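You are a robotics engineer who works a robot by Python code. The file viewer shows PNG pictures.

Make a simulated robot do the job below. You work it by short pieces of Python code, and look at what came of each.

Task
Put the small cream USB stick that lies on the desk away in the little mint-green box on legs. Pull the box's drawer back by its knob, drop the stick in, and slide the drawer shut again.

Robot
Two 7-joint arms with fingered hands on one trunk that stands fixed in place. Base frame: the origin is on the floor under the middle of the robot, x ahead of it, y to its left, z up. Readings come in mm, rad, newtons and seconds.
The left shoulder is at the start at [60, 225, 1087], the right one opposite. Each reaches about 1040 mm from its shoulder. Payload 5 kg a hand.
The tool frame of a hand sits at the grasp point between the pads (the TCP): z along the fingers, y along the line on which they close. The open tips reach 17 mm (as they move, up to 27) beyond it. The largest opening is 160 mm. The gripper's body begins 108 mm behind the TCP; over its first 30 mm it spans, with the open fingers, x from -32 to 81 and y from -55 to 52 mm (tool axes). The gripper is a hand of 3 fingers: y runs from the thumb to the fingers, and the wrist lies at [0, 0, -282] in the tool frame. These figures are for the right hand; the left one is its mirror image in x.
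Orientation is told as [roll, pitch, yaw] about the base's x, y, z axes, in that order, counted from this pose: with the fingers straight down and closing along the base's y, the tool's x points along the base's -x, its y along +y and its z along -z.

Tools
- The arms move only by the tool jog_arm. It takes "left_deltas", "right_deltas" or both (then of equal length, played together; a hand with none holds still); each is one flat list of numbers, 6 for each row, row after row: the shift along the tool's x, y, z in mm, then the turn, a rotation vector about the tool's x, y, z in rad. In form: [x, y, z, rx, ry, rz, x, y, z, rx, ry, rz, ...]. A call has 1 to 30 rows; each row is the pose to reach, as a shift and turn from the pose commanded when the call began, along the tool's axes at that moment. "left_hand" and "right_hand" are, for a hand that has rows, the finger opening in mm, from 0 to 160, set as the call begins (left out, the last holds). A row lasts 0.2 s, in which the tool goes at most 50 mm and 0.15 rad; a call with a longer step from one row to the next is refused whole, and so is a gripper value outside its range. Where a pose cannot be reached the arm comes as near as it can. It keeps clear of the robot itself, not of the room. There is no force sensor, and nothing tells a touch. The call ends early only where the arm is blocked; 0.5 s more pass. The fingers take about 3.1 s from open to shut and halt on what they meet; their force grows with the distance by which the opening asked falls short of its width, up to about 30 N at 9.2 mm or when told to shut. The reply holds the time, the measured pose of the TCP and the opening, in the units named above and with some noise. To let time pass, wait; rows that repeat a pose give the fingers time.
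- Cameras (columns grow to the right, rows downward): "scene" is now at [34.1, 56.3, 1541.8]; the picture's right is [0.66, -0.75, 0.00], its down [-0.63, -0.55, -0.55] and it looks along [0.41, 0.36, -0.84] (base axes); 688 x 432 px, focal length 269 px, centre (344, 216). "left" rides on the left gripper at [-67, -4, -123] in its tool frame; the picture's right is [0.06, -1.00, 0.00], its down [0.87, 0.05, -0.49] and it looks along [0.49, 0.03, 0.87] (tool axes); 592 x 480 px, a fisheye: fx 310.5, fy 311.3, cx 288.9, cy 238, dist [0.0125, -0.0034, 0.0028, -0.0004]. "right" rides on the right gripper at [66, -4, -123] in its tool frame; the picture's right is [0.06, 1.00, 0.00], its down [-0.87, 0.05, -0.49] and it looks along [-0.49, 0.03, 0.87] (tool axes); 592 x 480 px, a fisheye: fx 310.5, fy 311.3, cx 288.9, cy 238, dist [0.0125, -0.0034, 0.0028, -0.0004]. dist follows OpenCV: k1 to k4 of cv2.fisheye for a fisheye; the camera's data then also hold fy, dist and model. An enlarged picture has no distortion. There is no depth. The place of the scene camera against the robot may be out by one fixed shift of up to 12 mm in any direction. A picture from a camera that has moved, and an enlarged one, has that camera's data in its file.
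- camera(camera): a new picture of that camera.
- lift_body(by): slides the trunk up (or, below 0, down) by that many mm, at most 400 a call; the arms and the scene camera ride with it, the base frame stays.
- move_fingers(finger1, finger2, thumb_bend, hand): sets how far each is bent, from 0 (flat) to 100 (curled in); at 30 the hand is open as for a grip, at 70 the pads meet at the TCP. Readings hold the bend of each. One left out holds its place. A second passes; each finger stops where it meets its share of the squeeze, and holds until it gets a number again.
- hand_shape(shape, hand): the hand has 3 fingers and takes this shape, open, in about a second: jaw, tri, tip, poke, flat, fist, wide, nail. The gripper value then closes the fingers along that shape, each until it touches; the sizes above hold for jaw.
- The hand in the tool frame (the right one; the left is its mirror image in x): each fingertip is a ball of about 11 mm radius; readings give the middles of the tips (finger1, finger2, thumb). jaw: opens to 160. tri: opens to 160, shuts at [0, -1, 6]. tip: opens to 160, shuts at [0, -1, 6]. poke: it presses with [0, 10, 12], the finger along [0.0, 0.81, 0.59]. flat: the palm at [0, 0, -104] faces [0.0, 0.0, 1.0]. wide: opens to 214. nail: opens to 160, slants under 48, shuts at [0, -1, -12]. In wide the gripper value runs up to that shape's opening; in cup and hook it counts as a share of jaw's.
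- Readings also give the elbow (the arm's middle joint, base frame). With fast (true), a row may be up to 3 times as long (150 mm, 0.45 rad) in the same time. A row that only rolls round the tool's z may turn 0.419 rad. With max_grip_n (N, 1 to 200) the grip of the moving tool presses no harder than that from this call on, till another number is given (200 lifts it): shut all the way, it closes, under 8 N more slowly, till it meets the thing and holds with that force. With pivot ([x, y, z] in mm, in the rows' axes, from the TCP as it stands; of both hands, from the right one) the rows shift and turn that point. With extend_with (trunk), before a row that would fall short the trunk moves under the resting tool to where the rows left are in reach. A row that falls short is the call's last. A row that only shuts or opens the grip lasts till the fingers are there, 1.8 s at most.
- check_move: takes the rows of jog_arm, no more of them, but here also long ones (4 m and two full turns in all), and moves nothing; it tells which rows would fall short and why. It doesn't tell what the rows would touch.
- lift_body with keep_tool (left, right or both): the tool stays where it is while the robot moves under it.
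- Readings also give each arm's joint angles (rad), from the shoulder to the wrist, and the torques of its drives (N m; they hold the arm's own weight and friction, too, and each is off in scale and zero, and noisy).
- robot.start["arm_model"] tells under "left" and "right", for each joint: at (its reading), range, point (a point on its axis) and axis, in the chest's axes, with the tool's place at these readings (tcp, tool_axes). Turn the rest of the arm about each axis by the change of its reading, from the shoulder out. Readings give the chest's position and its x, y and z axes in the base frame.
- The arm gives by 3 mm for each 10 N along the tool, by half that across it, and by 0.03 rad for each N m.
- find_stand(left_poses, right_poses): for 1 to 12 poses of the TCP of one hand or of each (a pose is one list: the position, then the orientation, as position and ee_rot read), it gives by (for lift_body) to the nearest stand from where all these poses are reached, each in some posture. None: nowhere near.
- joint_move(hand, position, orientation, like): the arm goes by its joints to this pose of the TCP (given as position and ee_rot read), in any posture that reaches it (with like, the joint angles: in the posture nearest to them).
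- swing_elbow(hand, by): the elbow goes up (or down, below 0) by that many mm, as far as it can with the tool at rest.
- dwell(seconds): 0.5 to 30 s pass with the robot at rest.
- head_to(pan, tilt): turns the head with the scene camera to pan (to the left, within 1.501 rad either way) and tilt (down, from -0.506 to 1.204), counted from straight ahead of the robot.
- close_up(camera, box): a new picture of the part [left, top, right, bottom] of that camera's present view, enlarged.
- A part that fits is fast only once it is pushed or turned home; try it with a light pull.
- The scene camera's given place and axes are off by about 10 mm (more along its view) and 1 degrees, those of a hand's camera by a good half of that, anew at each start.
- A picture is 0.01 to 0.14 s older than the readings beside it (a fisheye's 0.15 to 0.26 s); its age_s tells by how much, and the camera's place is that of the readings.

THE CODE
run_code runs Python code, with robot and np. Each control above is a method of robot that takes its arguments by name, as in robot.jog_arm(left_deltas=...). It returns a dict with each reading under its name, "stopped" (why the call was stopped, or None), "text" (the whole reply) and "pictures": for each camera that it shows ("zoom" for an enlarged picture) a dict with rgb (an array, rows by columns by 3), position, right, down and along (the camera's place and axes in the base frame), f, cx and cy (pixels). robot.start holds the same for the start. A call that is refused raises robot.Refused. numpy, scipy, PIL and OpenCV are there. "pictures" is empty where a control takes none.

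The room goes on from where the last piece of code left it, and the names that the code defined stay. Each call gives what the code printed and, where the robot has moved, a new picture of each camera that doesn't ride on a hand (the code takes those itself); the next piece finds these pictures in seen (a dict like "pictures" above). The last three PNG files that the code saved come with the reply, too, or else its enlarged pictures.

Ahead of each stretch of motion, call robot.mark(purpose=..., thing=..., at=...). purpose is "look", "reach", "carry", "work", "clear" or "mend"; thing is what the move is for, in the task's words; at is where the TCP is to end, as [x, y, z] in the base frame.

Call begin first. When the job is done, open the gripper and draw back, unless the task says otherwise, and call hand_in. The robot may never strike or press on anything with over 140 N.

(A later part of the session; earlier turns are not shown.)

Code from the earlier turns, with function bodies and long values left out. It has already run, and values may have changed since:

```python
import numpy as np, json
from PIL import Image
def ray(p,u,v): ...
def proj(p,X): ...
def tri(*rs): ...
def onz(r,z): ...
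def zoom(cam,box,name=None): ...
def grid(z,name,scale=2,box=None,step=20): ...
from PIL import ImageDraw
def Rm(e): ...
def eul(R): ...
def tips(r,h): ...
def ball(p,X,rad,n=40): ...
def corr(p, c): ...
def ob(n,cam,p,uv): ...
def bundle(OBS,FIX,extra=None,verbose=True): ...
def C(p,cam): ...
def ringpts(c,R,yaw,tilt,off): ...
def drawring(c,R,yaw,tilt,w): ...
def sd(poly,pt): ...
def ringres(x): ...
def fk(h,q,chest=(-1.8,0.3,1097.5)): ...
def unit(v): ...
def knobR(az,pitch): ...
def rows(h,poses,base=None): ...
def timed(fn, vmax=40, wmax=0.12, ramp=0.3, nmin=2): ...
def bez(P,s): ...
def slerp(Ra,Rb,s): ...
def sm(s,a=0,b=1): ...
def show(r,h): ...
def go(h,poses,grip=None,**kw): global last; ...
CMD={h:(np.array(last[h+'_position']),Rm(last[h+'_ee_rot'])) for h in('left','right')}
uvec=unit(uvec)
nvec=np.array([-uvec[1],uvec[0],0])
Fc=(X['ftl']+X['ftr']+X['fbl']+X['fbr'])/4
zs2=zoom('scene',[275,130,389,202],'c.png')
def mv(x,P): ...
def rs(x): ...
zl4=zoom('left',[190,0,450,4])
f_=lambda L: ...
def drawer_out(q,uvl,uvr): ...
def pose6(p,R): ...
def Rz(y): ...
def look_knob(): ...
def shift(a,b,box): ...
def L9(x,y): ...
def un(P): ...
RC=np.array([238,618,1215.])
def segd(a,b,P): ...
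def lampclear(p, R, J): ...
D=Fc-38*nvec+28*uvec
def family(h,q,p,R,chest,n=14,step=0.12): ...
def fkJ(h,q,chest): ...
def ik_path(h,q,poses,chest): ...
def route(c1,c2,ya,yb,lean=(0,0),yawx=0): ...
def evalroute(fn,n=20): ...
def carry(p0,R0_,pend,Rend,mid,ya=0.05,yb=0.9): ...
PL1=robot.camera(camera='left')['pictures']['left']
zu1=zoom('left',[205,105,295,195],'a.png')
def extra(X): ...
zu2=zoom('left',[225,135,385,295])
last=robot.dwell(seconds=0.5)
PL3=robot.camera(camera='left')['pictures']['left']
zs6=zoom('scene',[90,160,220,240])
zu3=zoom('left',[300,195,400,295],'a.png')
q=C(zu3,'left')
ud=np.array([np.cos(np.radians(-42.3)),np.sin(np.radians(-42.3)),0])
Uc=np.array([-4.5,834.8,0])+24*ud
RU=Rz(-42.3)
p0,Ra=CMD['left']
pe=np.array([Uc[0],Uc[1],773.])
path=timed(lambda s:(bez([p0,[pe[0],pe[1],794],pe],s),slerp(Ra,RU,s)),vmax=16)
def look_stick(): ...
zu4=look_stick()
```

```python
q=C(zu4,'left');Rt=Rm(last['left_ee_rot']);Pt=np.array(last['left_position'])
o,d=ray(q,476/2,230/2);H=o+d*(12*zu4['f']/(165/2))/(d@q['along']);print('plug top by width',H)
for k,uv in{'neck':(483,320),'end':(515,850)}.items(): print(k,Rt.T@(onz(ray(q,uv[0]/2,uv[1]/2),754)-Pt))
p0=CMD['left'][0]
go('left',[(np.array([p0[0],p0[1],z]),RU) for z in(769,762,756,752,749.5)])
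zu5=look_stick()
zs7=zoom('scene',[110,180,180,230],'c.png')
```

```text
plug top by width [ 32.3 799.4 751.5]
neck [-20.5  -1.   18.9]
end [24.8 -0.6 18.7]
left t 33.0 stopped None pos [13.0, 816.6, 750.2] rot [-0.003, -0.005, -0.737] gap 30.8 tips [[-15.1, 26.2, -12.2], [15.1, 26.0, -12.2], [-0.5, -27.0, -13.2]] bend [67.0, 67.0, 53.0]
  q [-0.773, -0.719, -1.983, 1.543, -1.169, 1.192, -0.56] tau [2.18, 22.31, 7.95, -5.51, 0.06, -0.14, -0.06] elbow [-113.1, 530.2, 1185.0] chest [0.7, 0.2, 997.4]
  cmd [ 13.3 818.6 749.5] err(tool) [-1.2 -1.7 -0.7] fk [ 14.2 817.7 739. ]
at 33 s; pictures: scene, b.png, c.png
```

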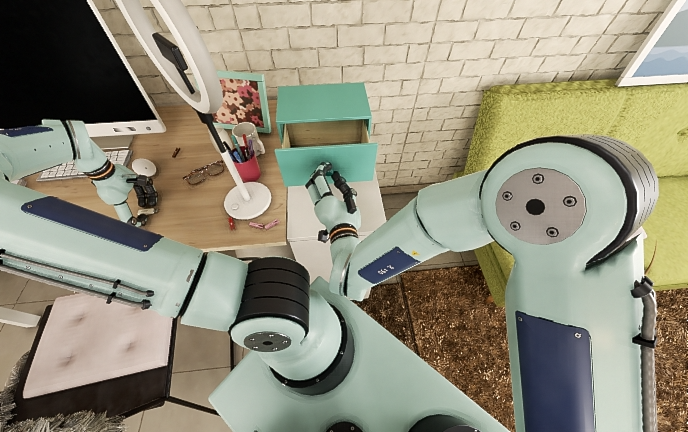

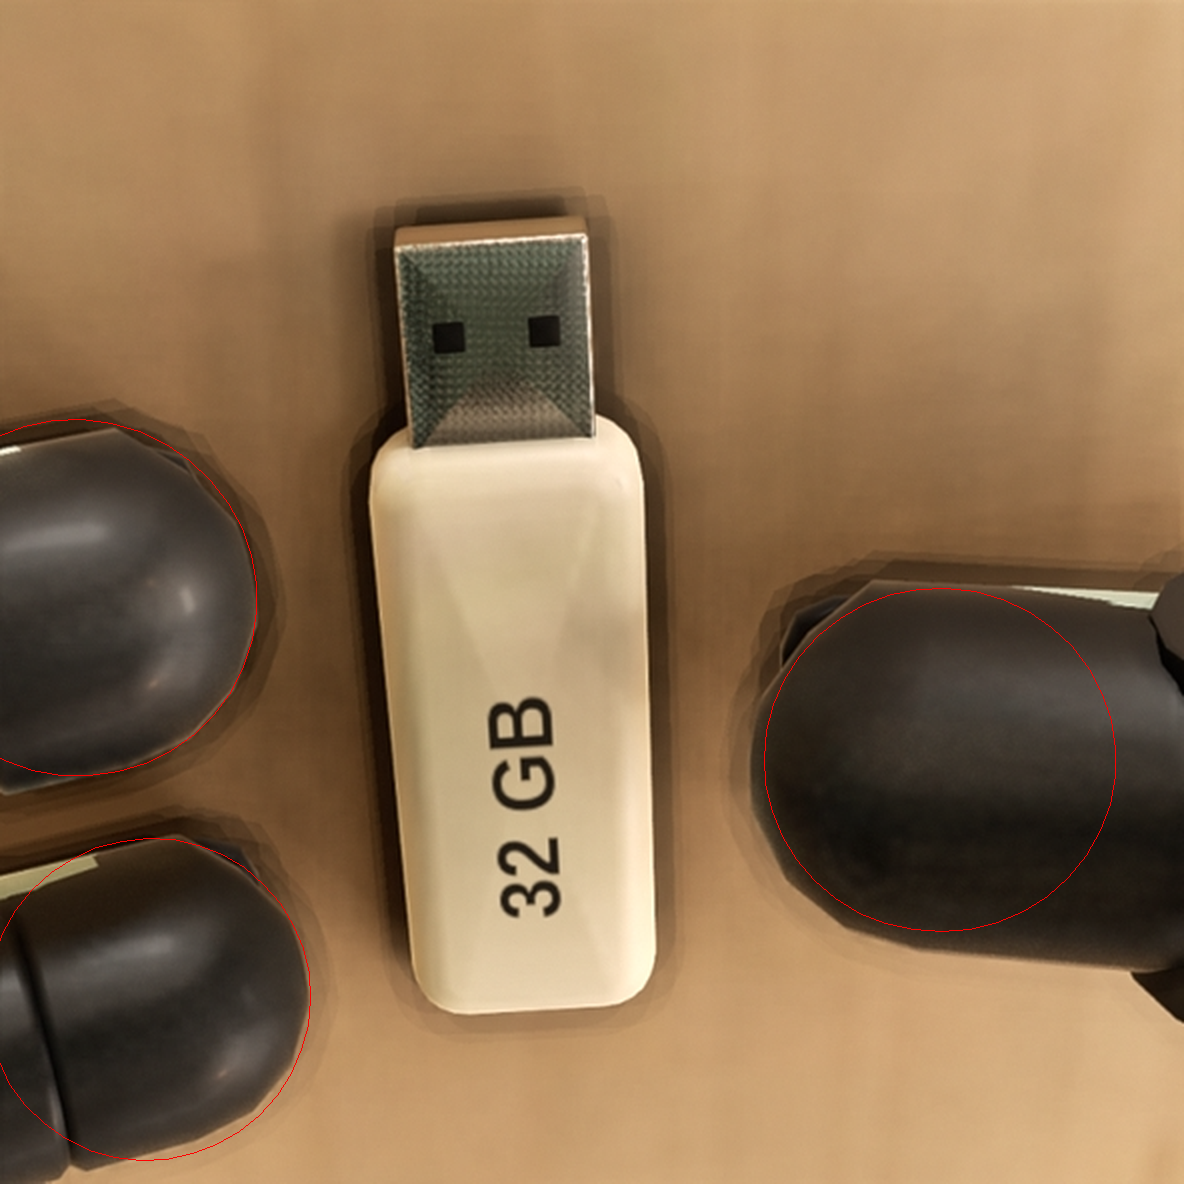

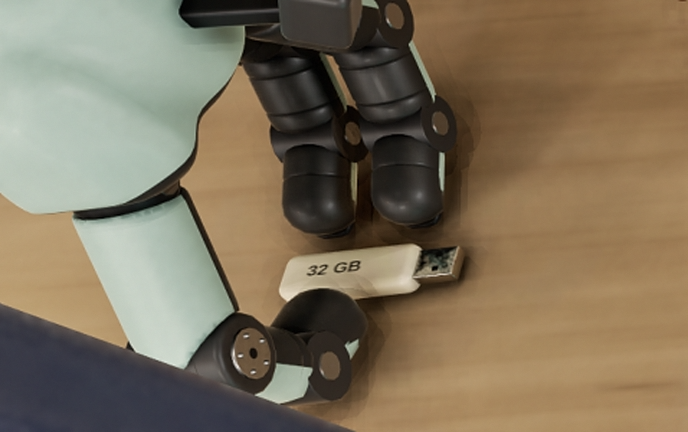

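```python
go('left',[(np.array([p0[0],p0[1],z]),RU) for z in(747,745.3)])
zu6=look_stick()
print(shift(zu5,zu6,(200,120,290,200)))
```

```text
left t 33.6 stopped None pos [13.2, 817.9, 748.8] rot [-0.001, -0.005, -0.737] gap 31.2 tips [[-15.1, 26.2, -12.2], [15.1, 26.0, -12.2], [-0.5, -27.0, -13.2]] bend [68.0, 68.0, 53.0]
  q [-0.773, -0.723, -1.984, 1.545, -1.171, 1.187, -0.557] tau [1.92, 19.5, 6.07, -4.97, -0.08, -0.02, -0.06] elbow [-111.4, 532.4, 1185.8] chest [0.7, -0.1, 997.5]
  cmd [ 13.3 818.6 745.3] err(tool) [-0.5 -0.6 -3.5] fk [ 14.  817.1 736.6]
(2.5, 12.0, 0.7)
at 34 s; pictures: scene, b.png
```

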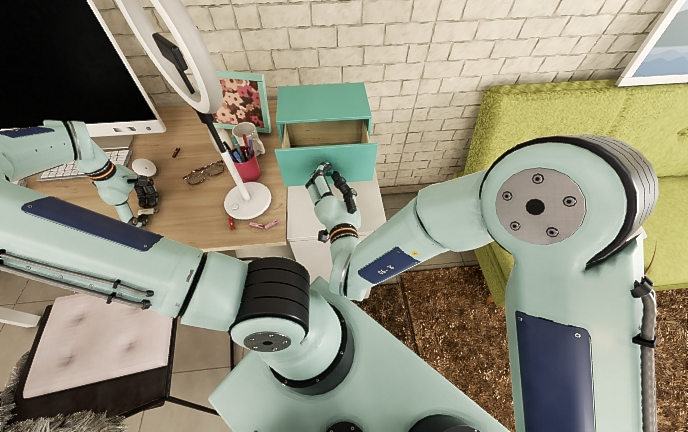

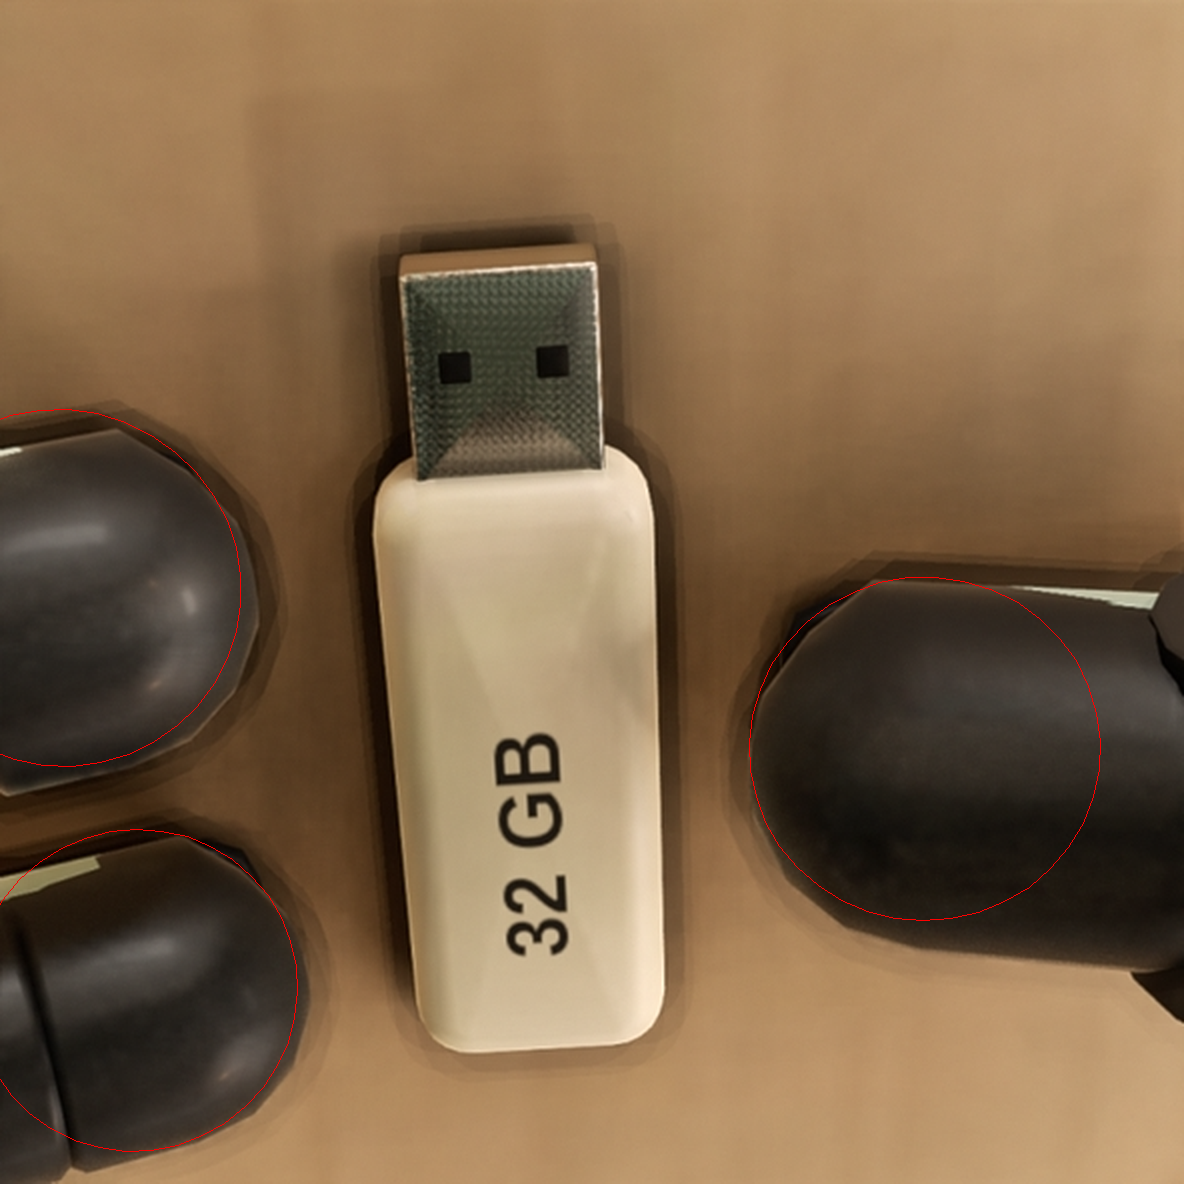

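```python
go('left',[CMD['left']],grip=0,max_grip_n=5)
zu7=look_stick();show(last,'right')
```

```text
left t 34.3 stopped None pos [12.6, 817.4, 747.5] rot [-0.003, -0.003, -0.737] gap 21.5 tips [[-14.9, 19.2, -11.6], [14.7, 20.0, -12.5], [-0.1, -23.3, -13.6]] bend [71.0, 71.0, 56.0]
  q [-0.773, -0.723, -1.986, 1.545, -1.171, 1.19, -0.559] tau [1.43, 19.56, 6.43, -5.13, 0.04, -0.15, -0.11] elbow [-111.4, 532.4, 1185.8] chest [0.6, -0.1, 997.4]
  cmd [ 13.3 818.6 745.3] err(tool) [-0.4 -1.4 -2.2] fk [ 12.7 816.1 736. ]
right t 34.3 stopped None pos [376.2, 379.7, 922.0] rot [1.427, -0.882, -0.59] gap 12.8 tips [[15.1, 15.2, 5.3], [-14.6, 15.2, 6.0], [0.0, -17.5, 4.4]] bend [68.0, 68.0, 67.0]
  q [-0.958, 1.056, 0.264, 2.192, 0.829, -1.639, -0.831] tau [-4.65, -28.05, 3.51, -4.57, -1.08, -2.1, 0.54] elbow [262.2, 7.7, 1249.1] chest [0.6, -0.1, 997.4]
  cmd [374.9 379.  920.6] err(tool) [-1.5  0.5  1.3] fk [375.9 380.5 910.4]
at 34 s; pictures: scene, b.png
```

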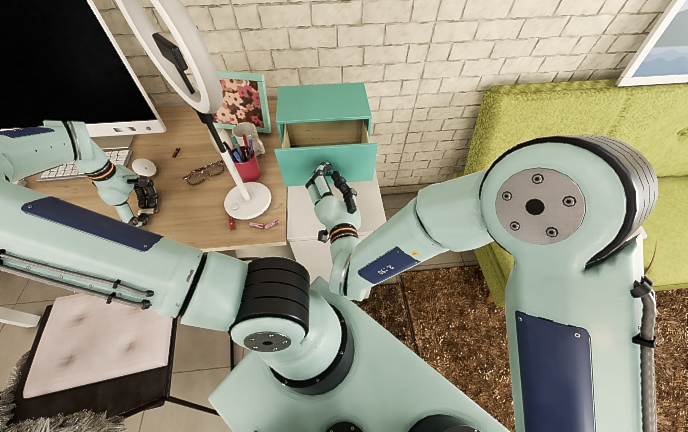

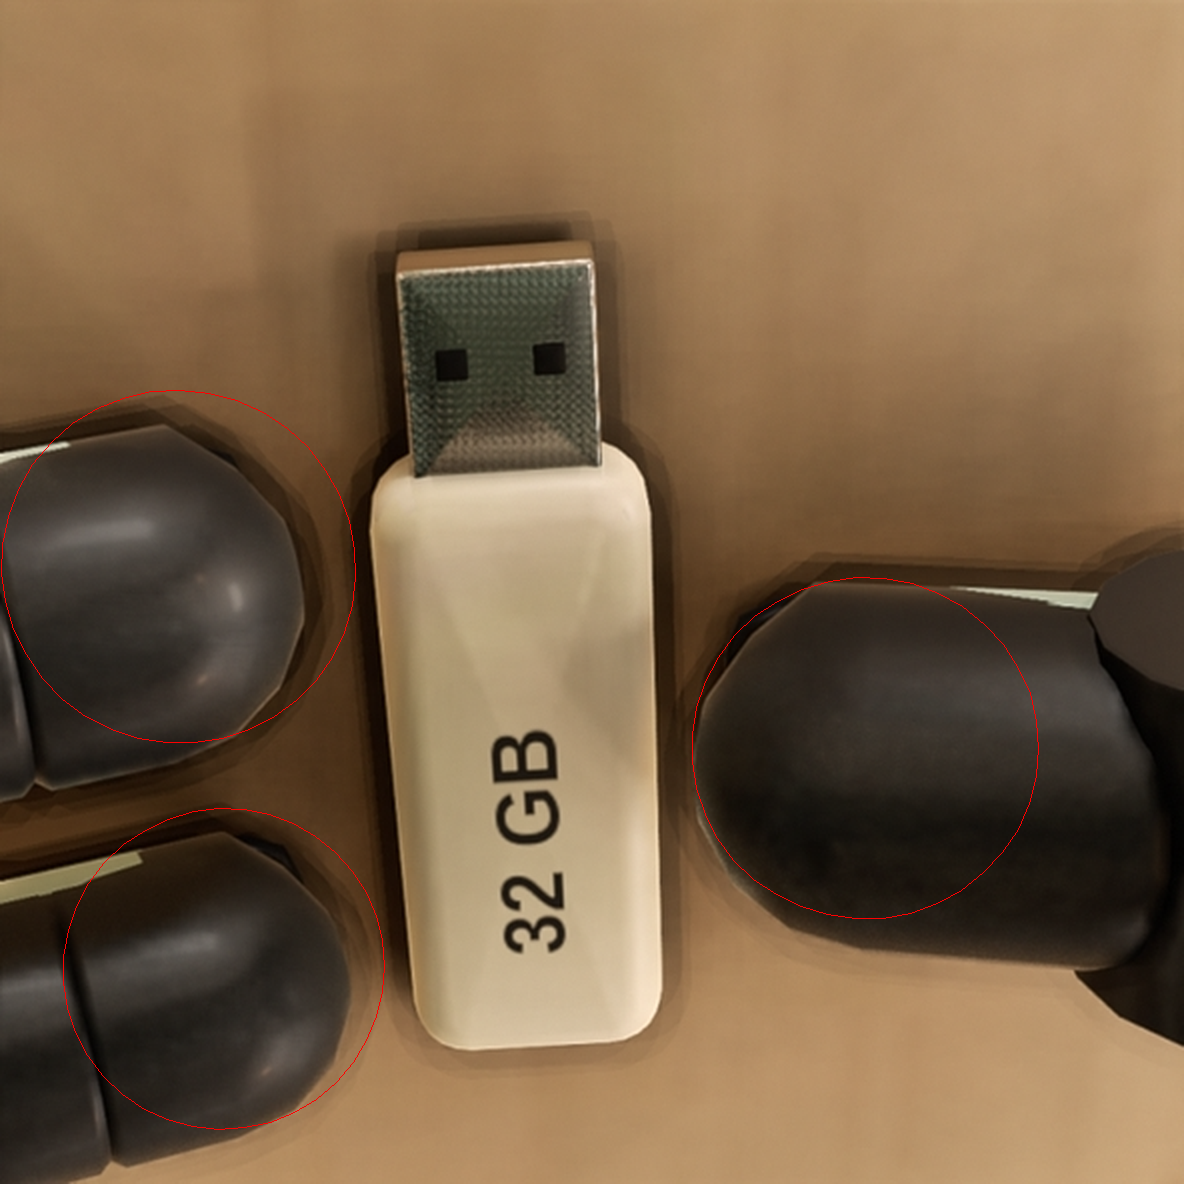

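```python
last=robot.dwell(seconds=0.7);show(last,'left')
zu7=look_stick();Image.open('b.png').resize((800,800)).save('a.png')
if 11<last['left_finger_gap']<19.5:
    robot.mark(purpose='carry',thing='the cream USB stick, to the open drawer',at=[float(D[0]),float(D[1]),912.])
    go('left',[(np.array([p0[0],p0[1],z]),RU) for z in(750,757,765,773,781)])
    zu8=look_stick();zs8=zoom('scene',[100,170,180,225],'c.png')
```

```text
left t 35.0 stopped None pos [13.7, 818.5, 748.0] rot [-0.001, -0.003, -0.737] gap 15.8 tips [[-15.1, 17.1, -12.7], [15.0, 16.7, -13.0], [-0.5, -21.1, -14.8]] bend [72.0, 72.0, 56.0]
  q [-0.775, -0.724, -1.986, 1.543, -1.171, 1.189, -0.559] tau [3.08, 19.73, 6.38, -4.49, 0.03, 0.03, -0.16] elbow [-111.4, 532.4, 1185.8] chest [0.7, 0.0, 997.4]
  cmd [ 13.3 818.6 745.3] err(tool) [-0.4  0.2 -2.7] fk [ 13.8 817.2 736. ]
left t 36.4 stopped None pos [13.2, 818.2, 780.8] rot [-0.003, -0.005, -0.737] gap 14.0 tips [[-14.7, 16.0, -11.9], [15.2, 17.4, -12.7], [-0.5, -20.3, -13.5]] bend [72.0, 72.0, 57.0]
  q [-0.738, -0.675, -1.946, 1.536, -1.138, 1.241, -0.606] tau [1.71, 20.92, 7.39, -6.59, 0.1, -0.03, -0.12] elbow [-108.4, 521.9, 1204.2] chest [0.7, 0.1, 997.4]
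  cmd [ 13.3 818.6 781. ] err(tool) [-0.3 -0.4  0.2] fk [ 13.2 816.2 769.5]
at 36 s; pictures: scene, a.png, b.png, c.png
```

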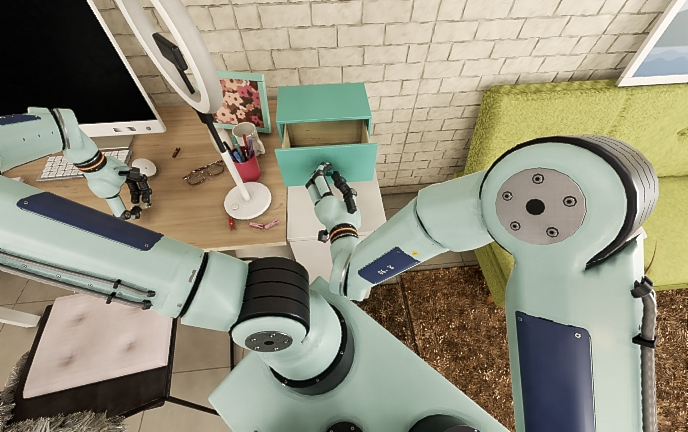

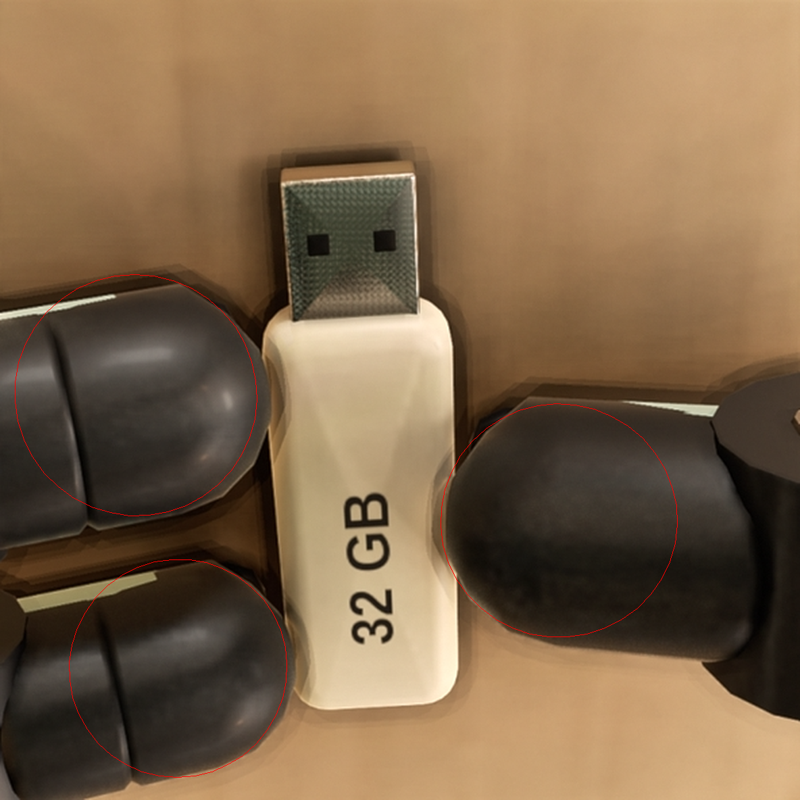

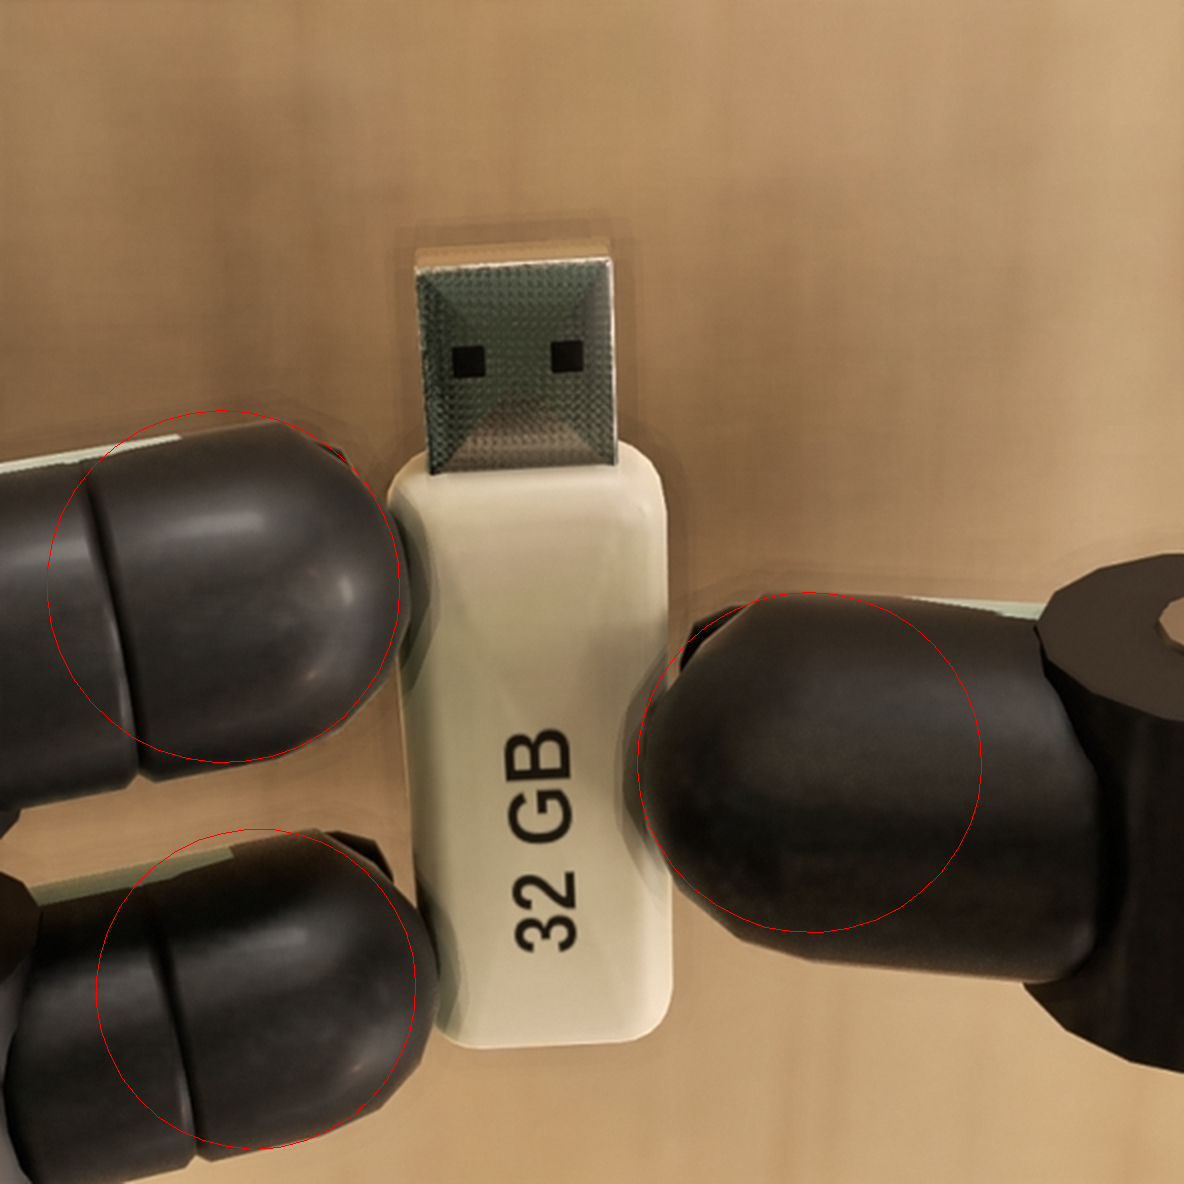

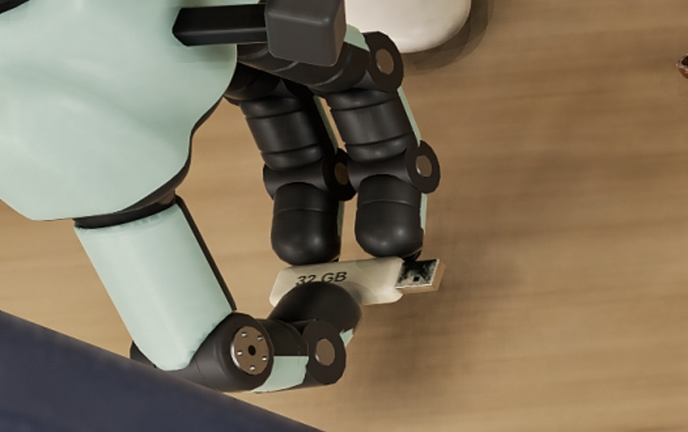

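```python
RD=Rz(-135);D=Fc-37*nvec+26*uvec
fn=carry(CMD['left'][0],RU,[D[0],D[1],1035],RD,[[12,775,870],[42,590,985],[135,403,1050],[285,368,1070]])
path2=timed(fn,vmax=42,ramp=0.25)
o2=ik_path('left',last['left_joint angles'],path2+[(np.array([D[0],D[1],z]),RD) for z in(1000,960,912)],last['chest position'])
print(len(path2))
for (p,R),(q_,J) in list(zip(path2+[(np.array([D[0],D[1],z]),RD) for z in(1000,960,912)],o2))[::2]: print(p,'elbow',J[3],'clear',lampclear(p,R,J),np.round(q_,2).tolist())
print('max dq',np.abs(np.diff([o[0] for o in o2],axis=0)).max(0).round(2).tolist())
print(robot.check_move(left_deltas=rows('left',path2[:30]))['text'])
```

```text
29
[ 13.1 816.7 786. ] elbow [-108.2  517.6 1216.8] clear [173. 193. 183. 207.] [-0.73, -0.67, -1.94, 1.54, -1.13, 1.25, -0.61]
[ 12.4 808.1 807.1] elbow [-106.4  505.7 1233. ] clear [168. 188. 177. 207.] [-0.68, -0.62, -1.9, 1.56, -1.1, 1.26, -0.63]
[ 11.7 786.1 852.7] elbow [ -99.9  476.2 1268.1] clear [159. 174. 167. 208.] [-0.55, -0.53, -1.8, 1.61, -1.03, 1.29, -0.69]
[ 15.3 738.4 909.1] elbow [ -85.4  421.6 1317. ] clear [150. 149. 159. 212.] [-0.24, -0.41, -1.53, 1.73, -0.91, 1.31, -0.83]
[ 25.6 671.1 951.5] elbow [-102.9  357.3 1340.7] clear [137. 138. 148. 236.] [0.17, -0.46, -1.07, 1.89, -0.94, 1.38, -0.95]
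[ 40.2 598.2 982. ] elbow [-142.4  301.8 1336.5] clear [119. 132. 135. 261.] [0.34, -0.61, -0.75, 2.05, -1.04, 1.51, -1.04]
[  58.4  526.  1007.2] elbow [-173.9  259.  1323. ] clear [ 97. 129. 104. 272.] [0.4, -0.74, -0.5, 2.18, -1.07, 1.65, -1.16]
[  84.6  461.6 1028.6] elbow [-193.5  239.5 1309.5] clear [ 70. 135.  84. 275.] [0.39, -0.83, -0.29, 2.26, -1.05, 1.78, -1.27]
[ 128.   408.3 1047.8] elbow [-192.   253.8 1309.8] clear [ 48. 141.  75. 274.] [0.32, -0.81, -0.1, 2.29, -0.98, 1.85, -1.32]
[ 197.7  375.  1063.9] elbow [-148.4  294.4 1334.5] clear [ 33. 132.  72. 263.] [0.23, -0.66, 0.03, 2.23, -0.89, 1.81, -1.3]
[ 277.2  367.5 1070.1] elbow [ -76.   328.5 1361.7] clear [ 45. 122.  82. 235.] [0.18, -0.45, 0.07, 2.12, -0.85, 1.73, -1.3]
[ 354.3  382.5 1062.2] elbow [   1.8  349.9 1375.6] clear [ 80. 125.  75. 192.] [0.17, -0.25, 0.06, 1.98, -0.84, 1.65, -1.33]
[ 412.5  405.8 1048. ] elbow [  62.6  362.4 1375.8] clear [118. 144.  63. 151.] [0.19, -0.09, 0.03, 1.85, -0.83, 1.6, -1.34]
[ 443.8  420.7 1038.7] elbow [  95.8  368.8 1371.8] clear [143. 161.  56. 126.] [0.2, -0.01, 0.01, 1.78, -0.82, 1.58, -1.36]
[ 455.8  426.6 1035. ] elbow [ 108.6  371.2 1369.5] clear [153. 169.  54. 116.] [0.21, 0.02, 0.01, 1.74, -0.82, 1.57, -1.37]
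[455.8 426.6 960. ] elbow [ 125.8  376.9 1364.5] clear [153. 177.  38. 100.] [0.24, 0.07, -0.02, 1.89, -0.74, 1.32, -1.26]
max dq [0.23, 0.11, 0.24, 0.08, 0.06, 0.16, 0.08]
every row is in reach
left fingertips at the last pose, as now bent (base frame): [[456.0, 403.0, 1036.0], [478.0, 424.0, 1036.0], [441.0, 439.0, 1038.0]]
at 36 s; pictures: scene
```

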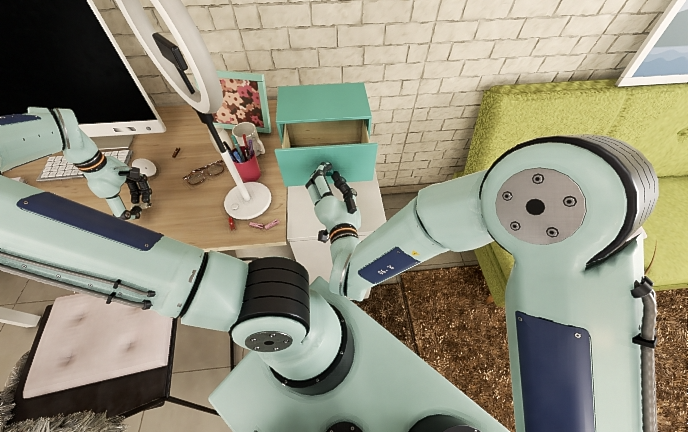

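```python
Pk=np.array([446.9,453.2,924.2]);Rk=Rm([1.182,-0.837,-0.264])
for nm,a,b in(('block far corner',(490,343),(590,150)),('block mid',(463,338),(563,163)),('block corner2',(474,372),(575,190))):
    Xb,e=tri(ray(C(zs2,'scene'),*a),ray(C(zl4,'left'),*b));print(nm,Rk.T@(Xb-Pk),e)
# ring, now seen free of the hand
zr_=zoom('scene',[100,0,260,130]);q=C(zr_,'scene')
im=Image.fromarray(zr_['rgb']).resize((1376,864),Image.LANCZOS);d_=ImageDraw.Draw(im)
for off,col in((-16,'red'),(16,'blue')): d_.line([tuple(proj(q,P_)*2) for P_ in ringpts(RC,137,-0.05,0,off)],fill=col)
im.save('a.png')
PRr=robot.camera(camera='right')['pictures']['right'];q=C(PRr,'right')
im=Image.fromarray(PRr['rgb']).resize((1184,960),Image.LANCZOS);d_=ImageDraw.Draw(im)
for off,col in((-16,'red'),(16,'blue')): d_.line([tuple(proj(q,P_)*2) for P_ in ringpts(RC,137,-0.05,0,off)],fill=col)
im.save('b.png')
```

```text
block far corner [ -49.4   -8.8 -150.6] [0.9, 0.9]
block mid [ -42.8   -2.6 -140.9] [1.1, 1.1]
block corner2 [ -35.3   -8.  -154.7] [0.5, 0.5]
at 36 s; pictures: a.png, b.png
```

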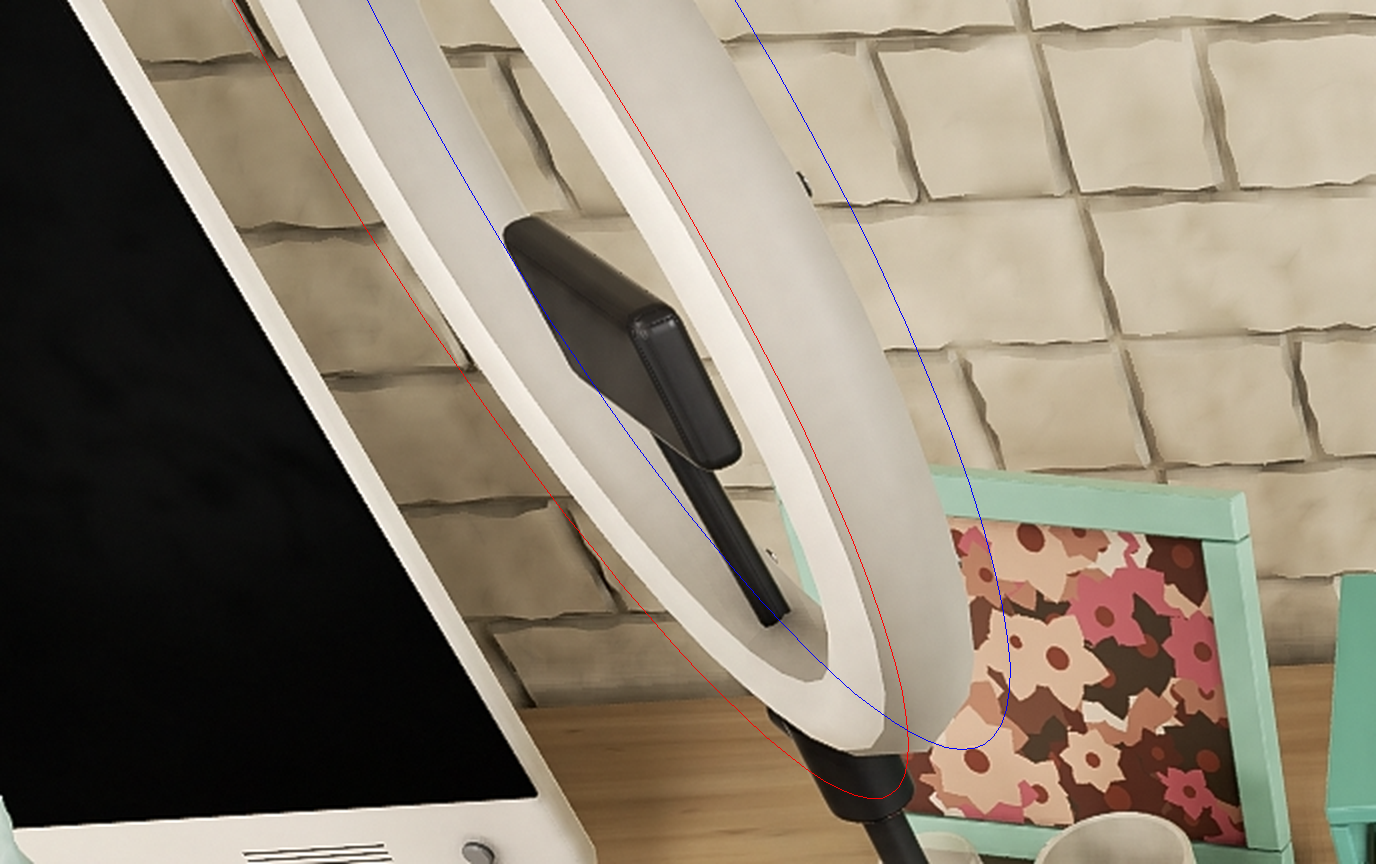

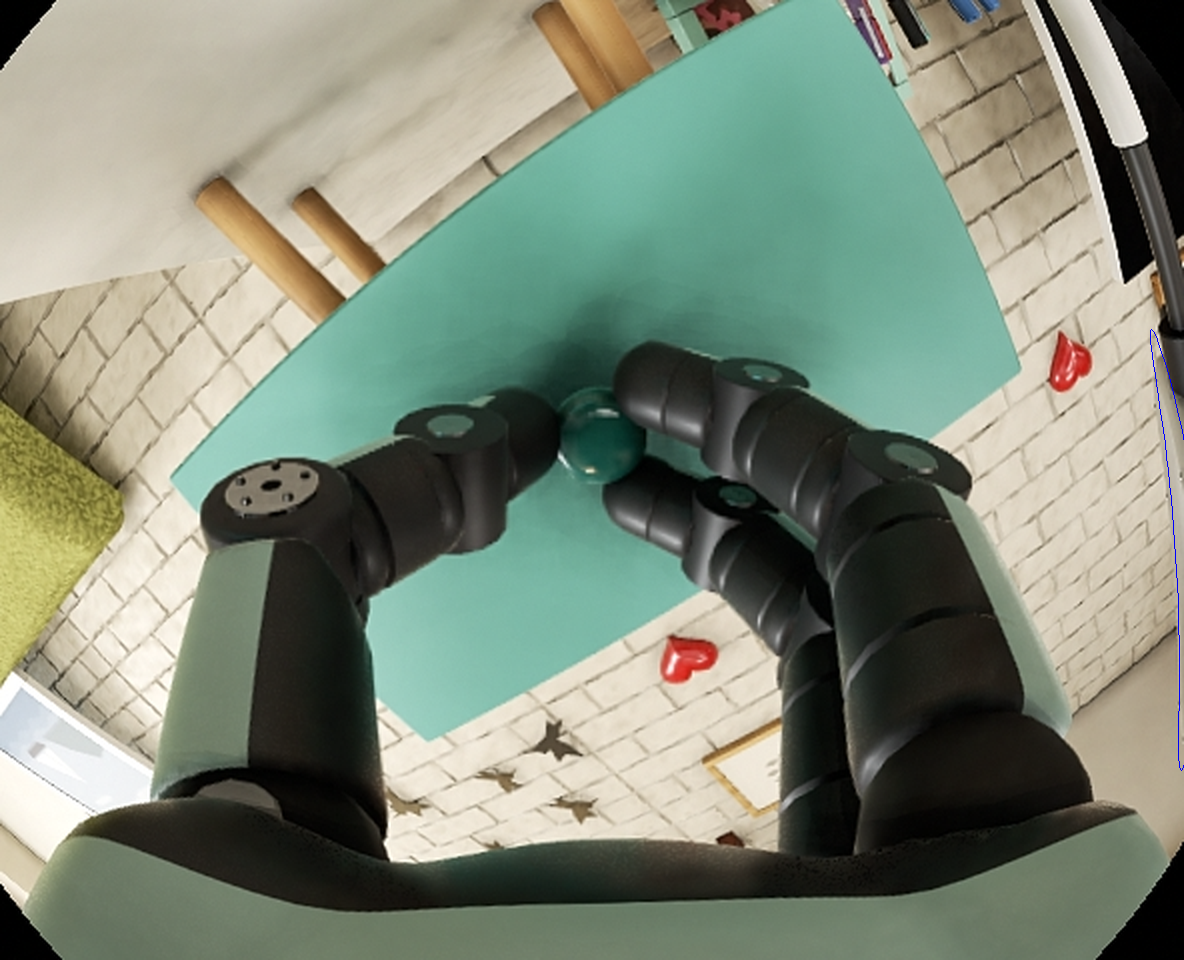

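```python
robot.mark(purpose='carry',thing='the cream USB stick, to the open drawer',at=[float(D[0]),float(D[1]),912.])
go('left',path2+[path2[-1]]);show(last,'right')
PL4=robot.camera(camera='left')['pictures']['left'];Image.fromarray(PL4['rgb']).resize((1184,960),Image.LANCZOS).save('a.png')
zd1=zoom('left',[130,30,450,330]);Image.fromarray(zd1['rgb']).resize((1184,1184),Image.LANCZOS).save('b.png')
zk10=zoom('scene',[265,75,395,190],'c.png')
```

```text
left t 42.8 stopped None pos [455.4, 425.7, 1033.2] rot [-0.002, -0.001, -2.359] gap 0.0 tips [[-15.2, 5.0, -11.5], [14.9, 4.5, -12.8], [0.9, -8.7, -14.4]] bend [76.0, 76.0, 85.0]
  q [0.197, 0.03, 0.002, 1.744, -0.82, 1.569, -1.367] tau [-4.9, -14.31, 4.04, -8.49, 0.14, -0.13, -0.08] elbow [110.3, 371.2, 1362.4] chest [0.8, 0.1, 996.9]
  cmd [ 455.8  426.6 1035. ] err(tool) [-0.9  0.3  1.8] fk [ 457.1  424.7 1022.3]
right t 42.8 stopped None pos [376.3, 379.6, 922.0] rot [1.427, -0.882, -0.59] gap 12.8 tips [[15.1, 15.2, 5.3], [-14.6, 15.2, 6.0], [0.0, -17.5, 4.4]] bend [68.0, 68.0, 67.0]
  q [-0.958, 1.054, 0.264, 2.192, 0.829, -1.639, -0.831] tau [-5.29, -27.25, 3.63, -4.7, -1.04, -2.06, 0.59] elbow [265.0, 6.5, 1249.1] chest [0.8, 0.1, 996.9]
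  cmd [374.9 379.  920.6] err(tool) [-1.6  0.4  1.3] fk [376.4 380.7 911.2]
at 43 s; pictures: scene, a.png, b.png, c.png
```

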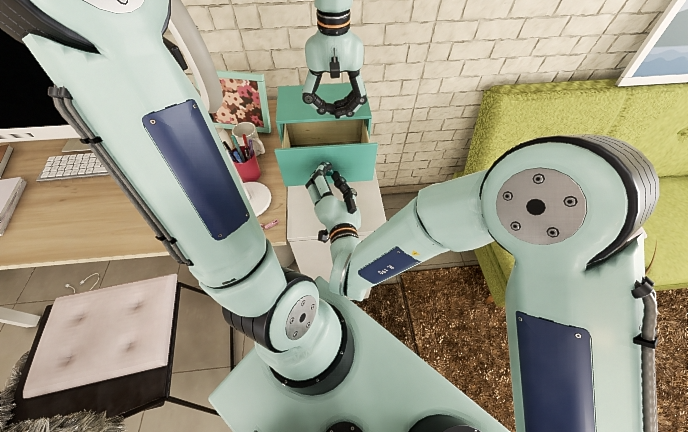

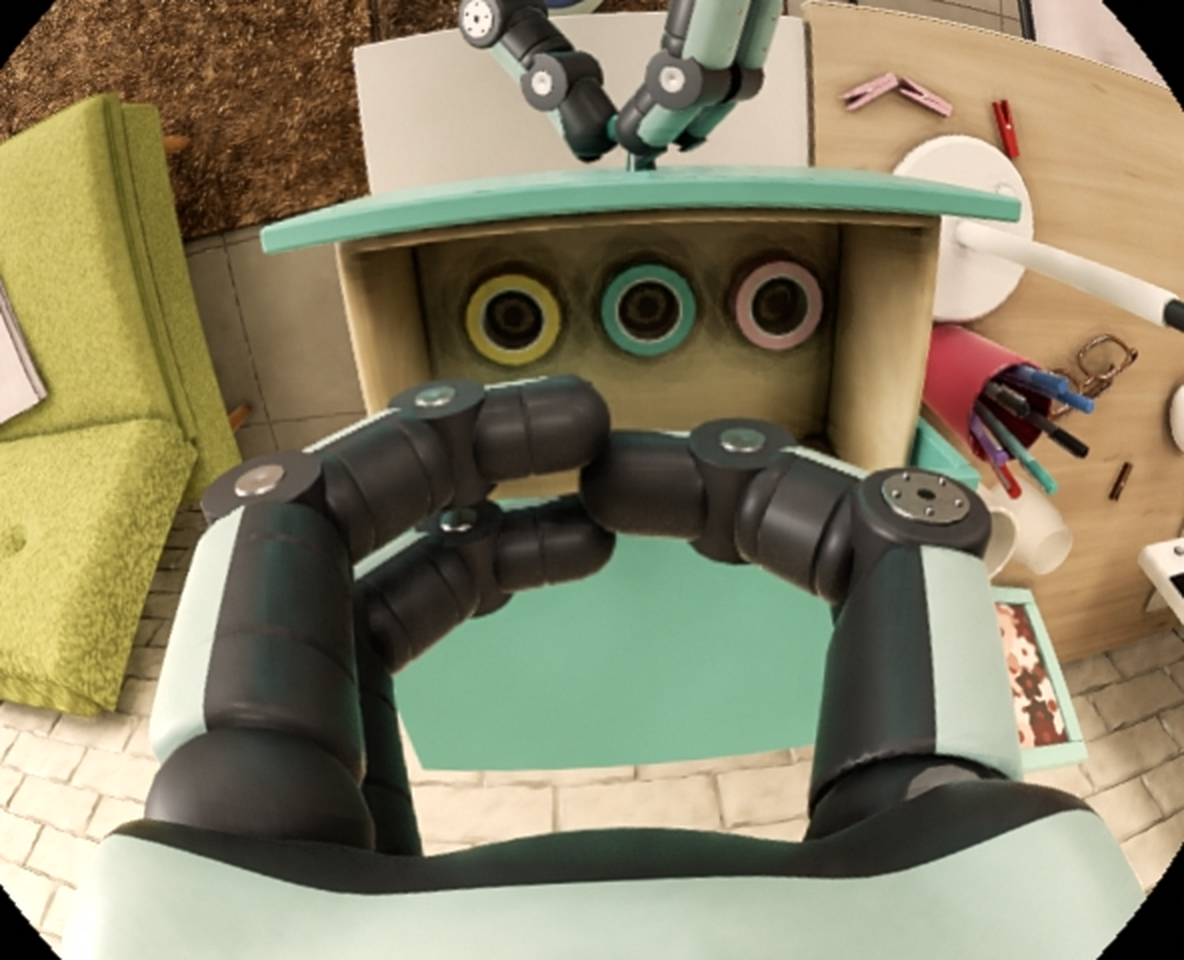

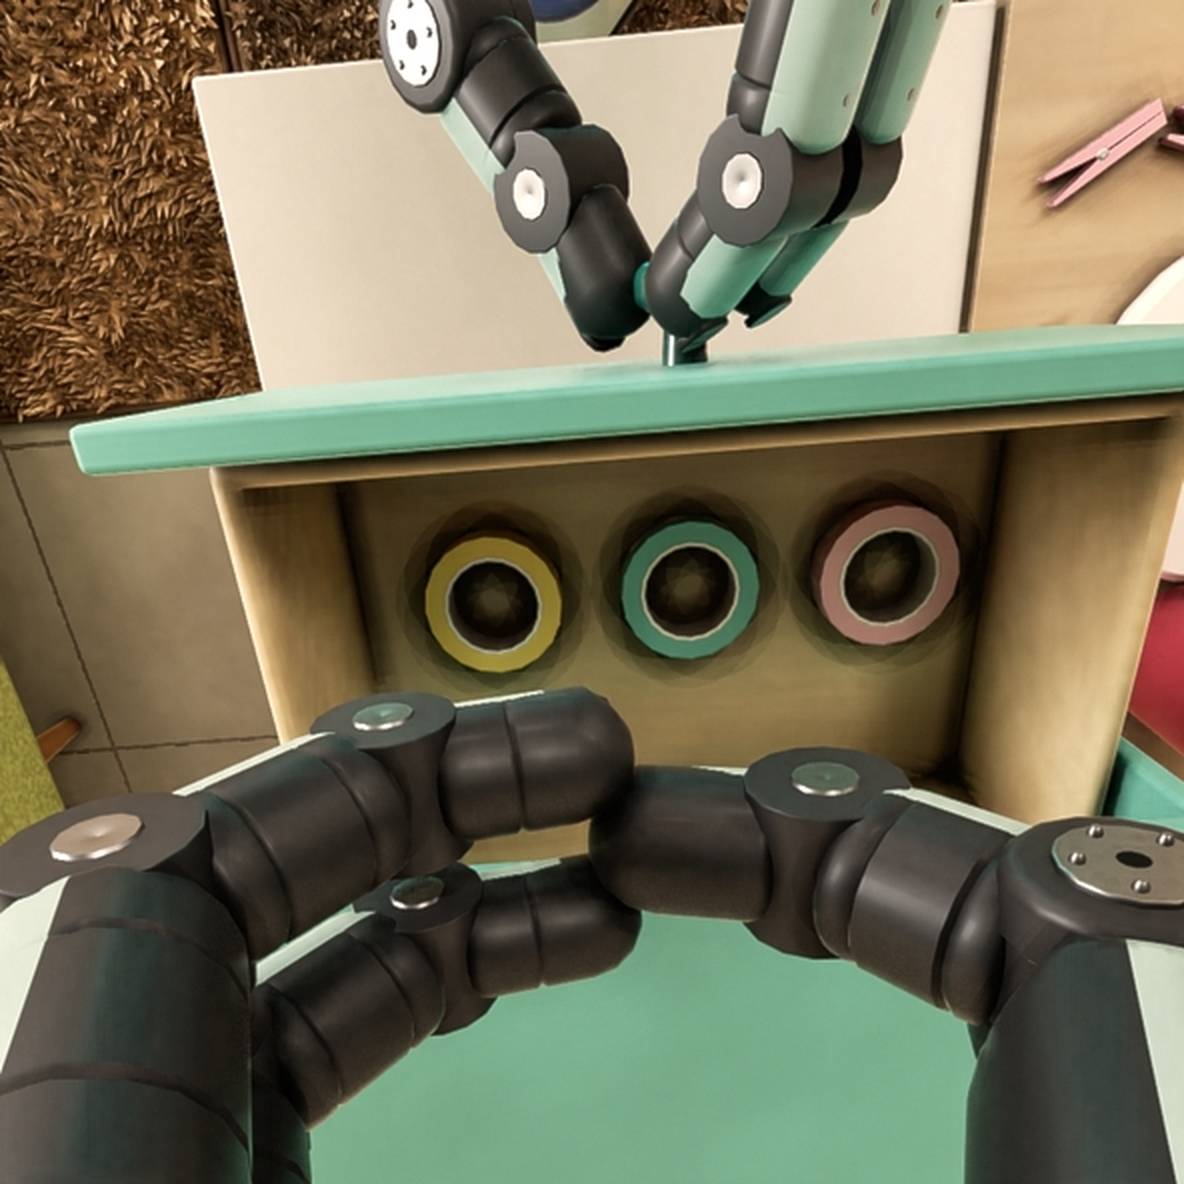

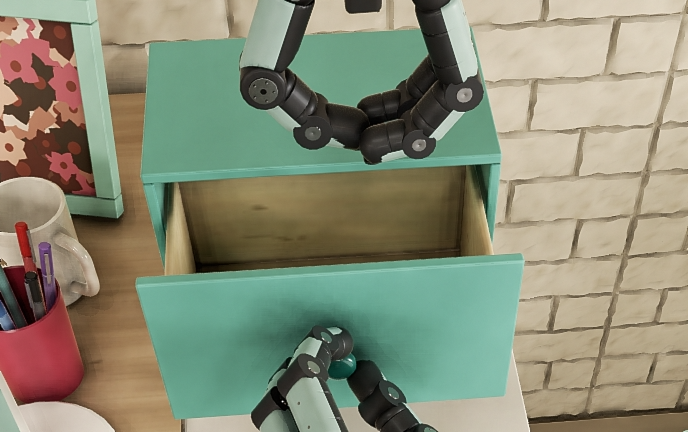

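```python
zA=zoom('left',[400,0,592,240]);Image.fromarray(zA['rgb']).resize((1184,1184),Image.LANCZOS).save('a.png')
zB=zoom('left',[200,0,560,60]);Image.fromarray(zB['rgb']).resize((1184,1184),Image.LANCZOS).save('b.png')
S2=robot.camera(camera='scene')['pictures']['scene']
zC=zoom('scene',[0,140,400,432]);Image.fromarray(zC['rgb']).resize((1376,864),Image.LANCZOS).save('c.png')
```

```text
at 43 s; pictures: a.png, b.png, c.png
```

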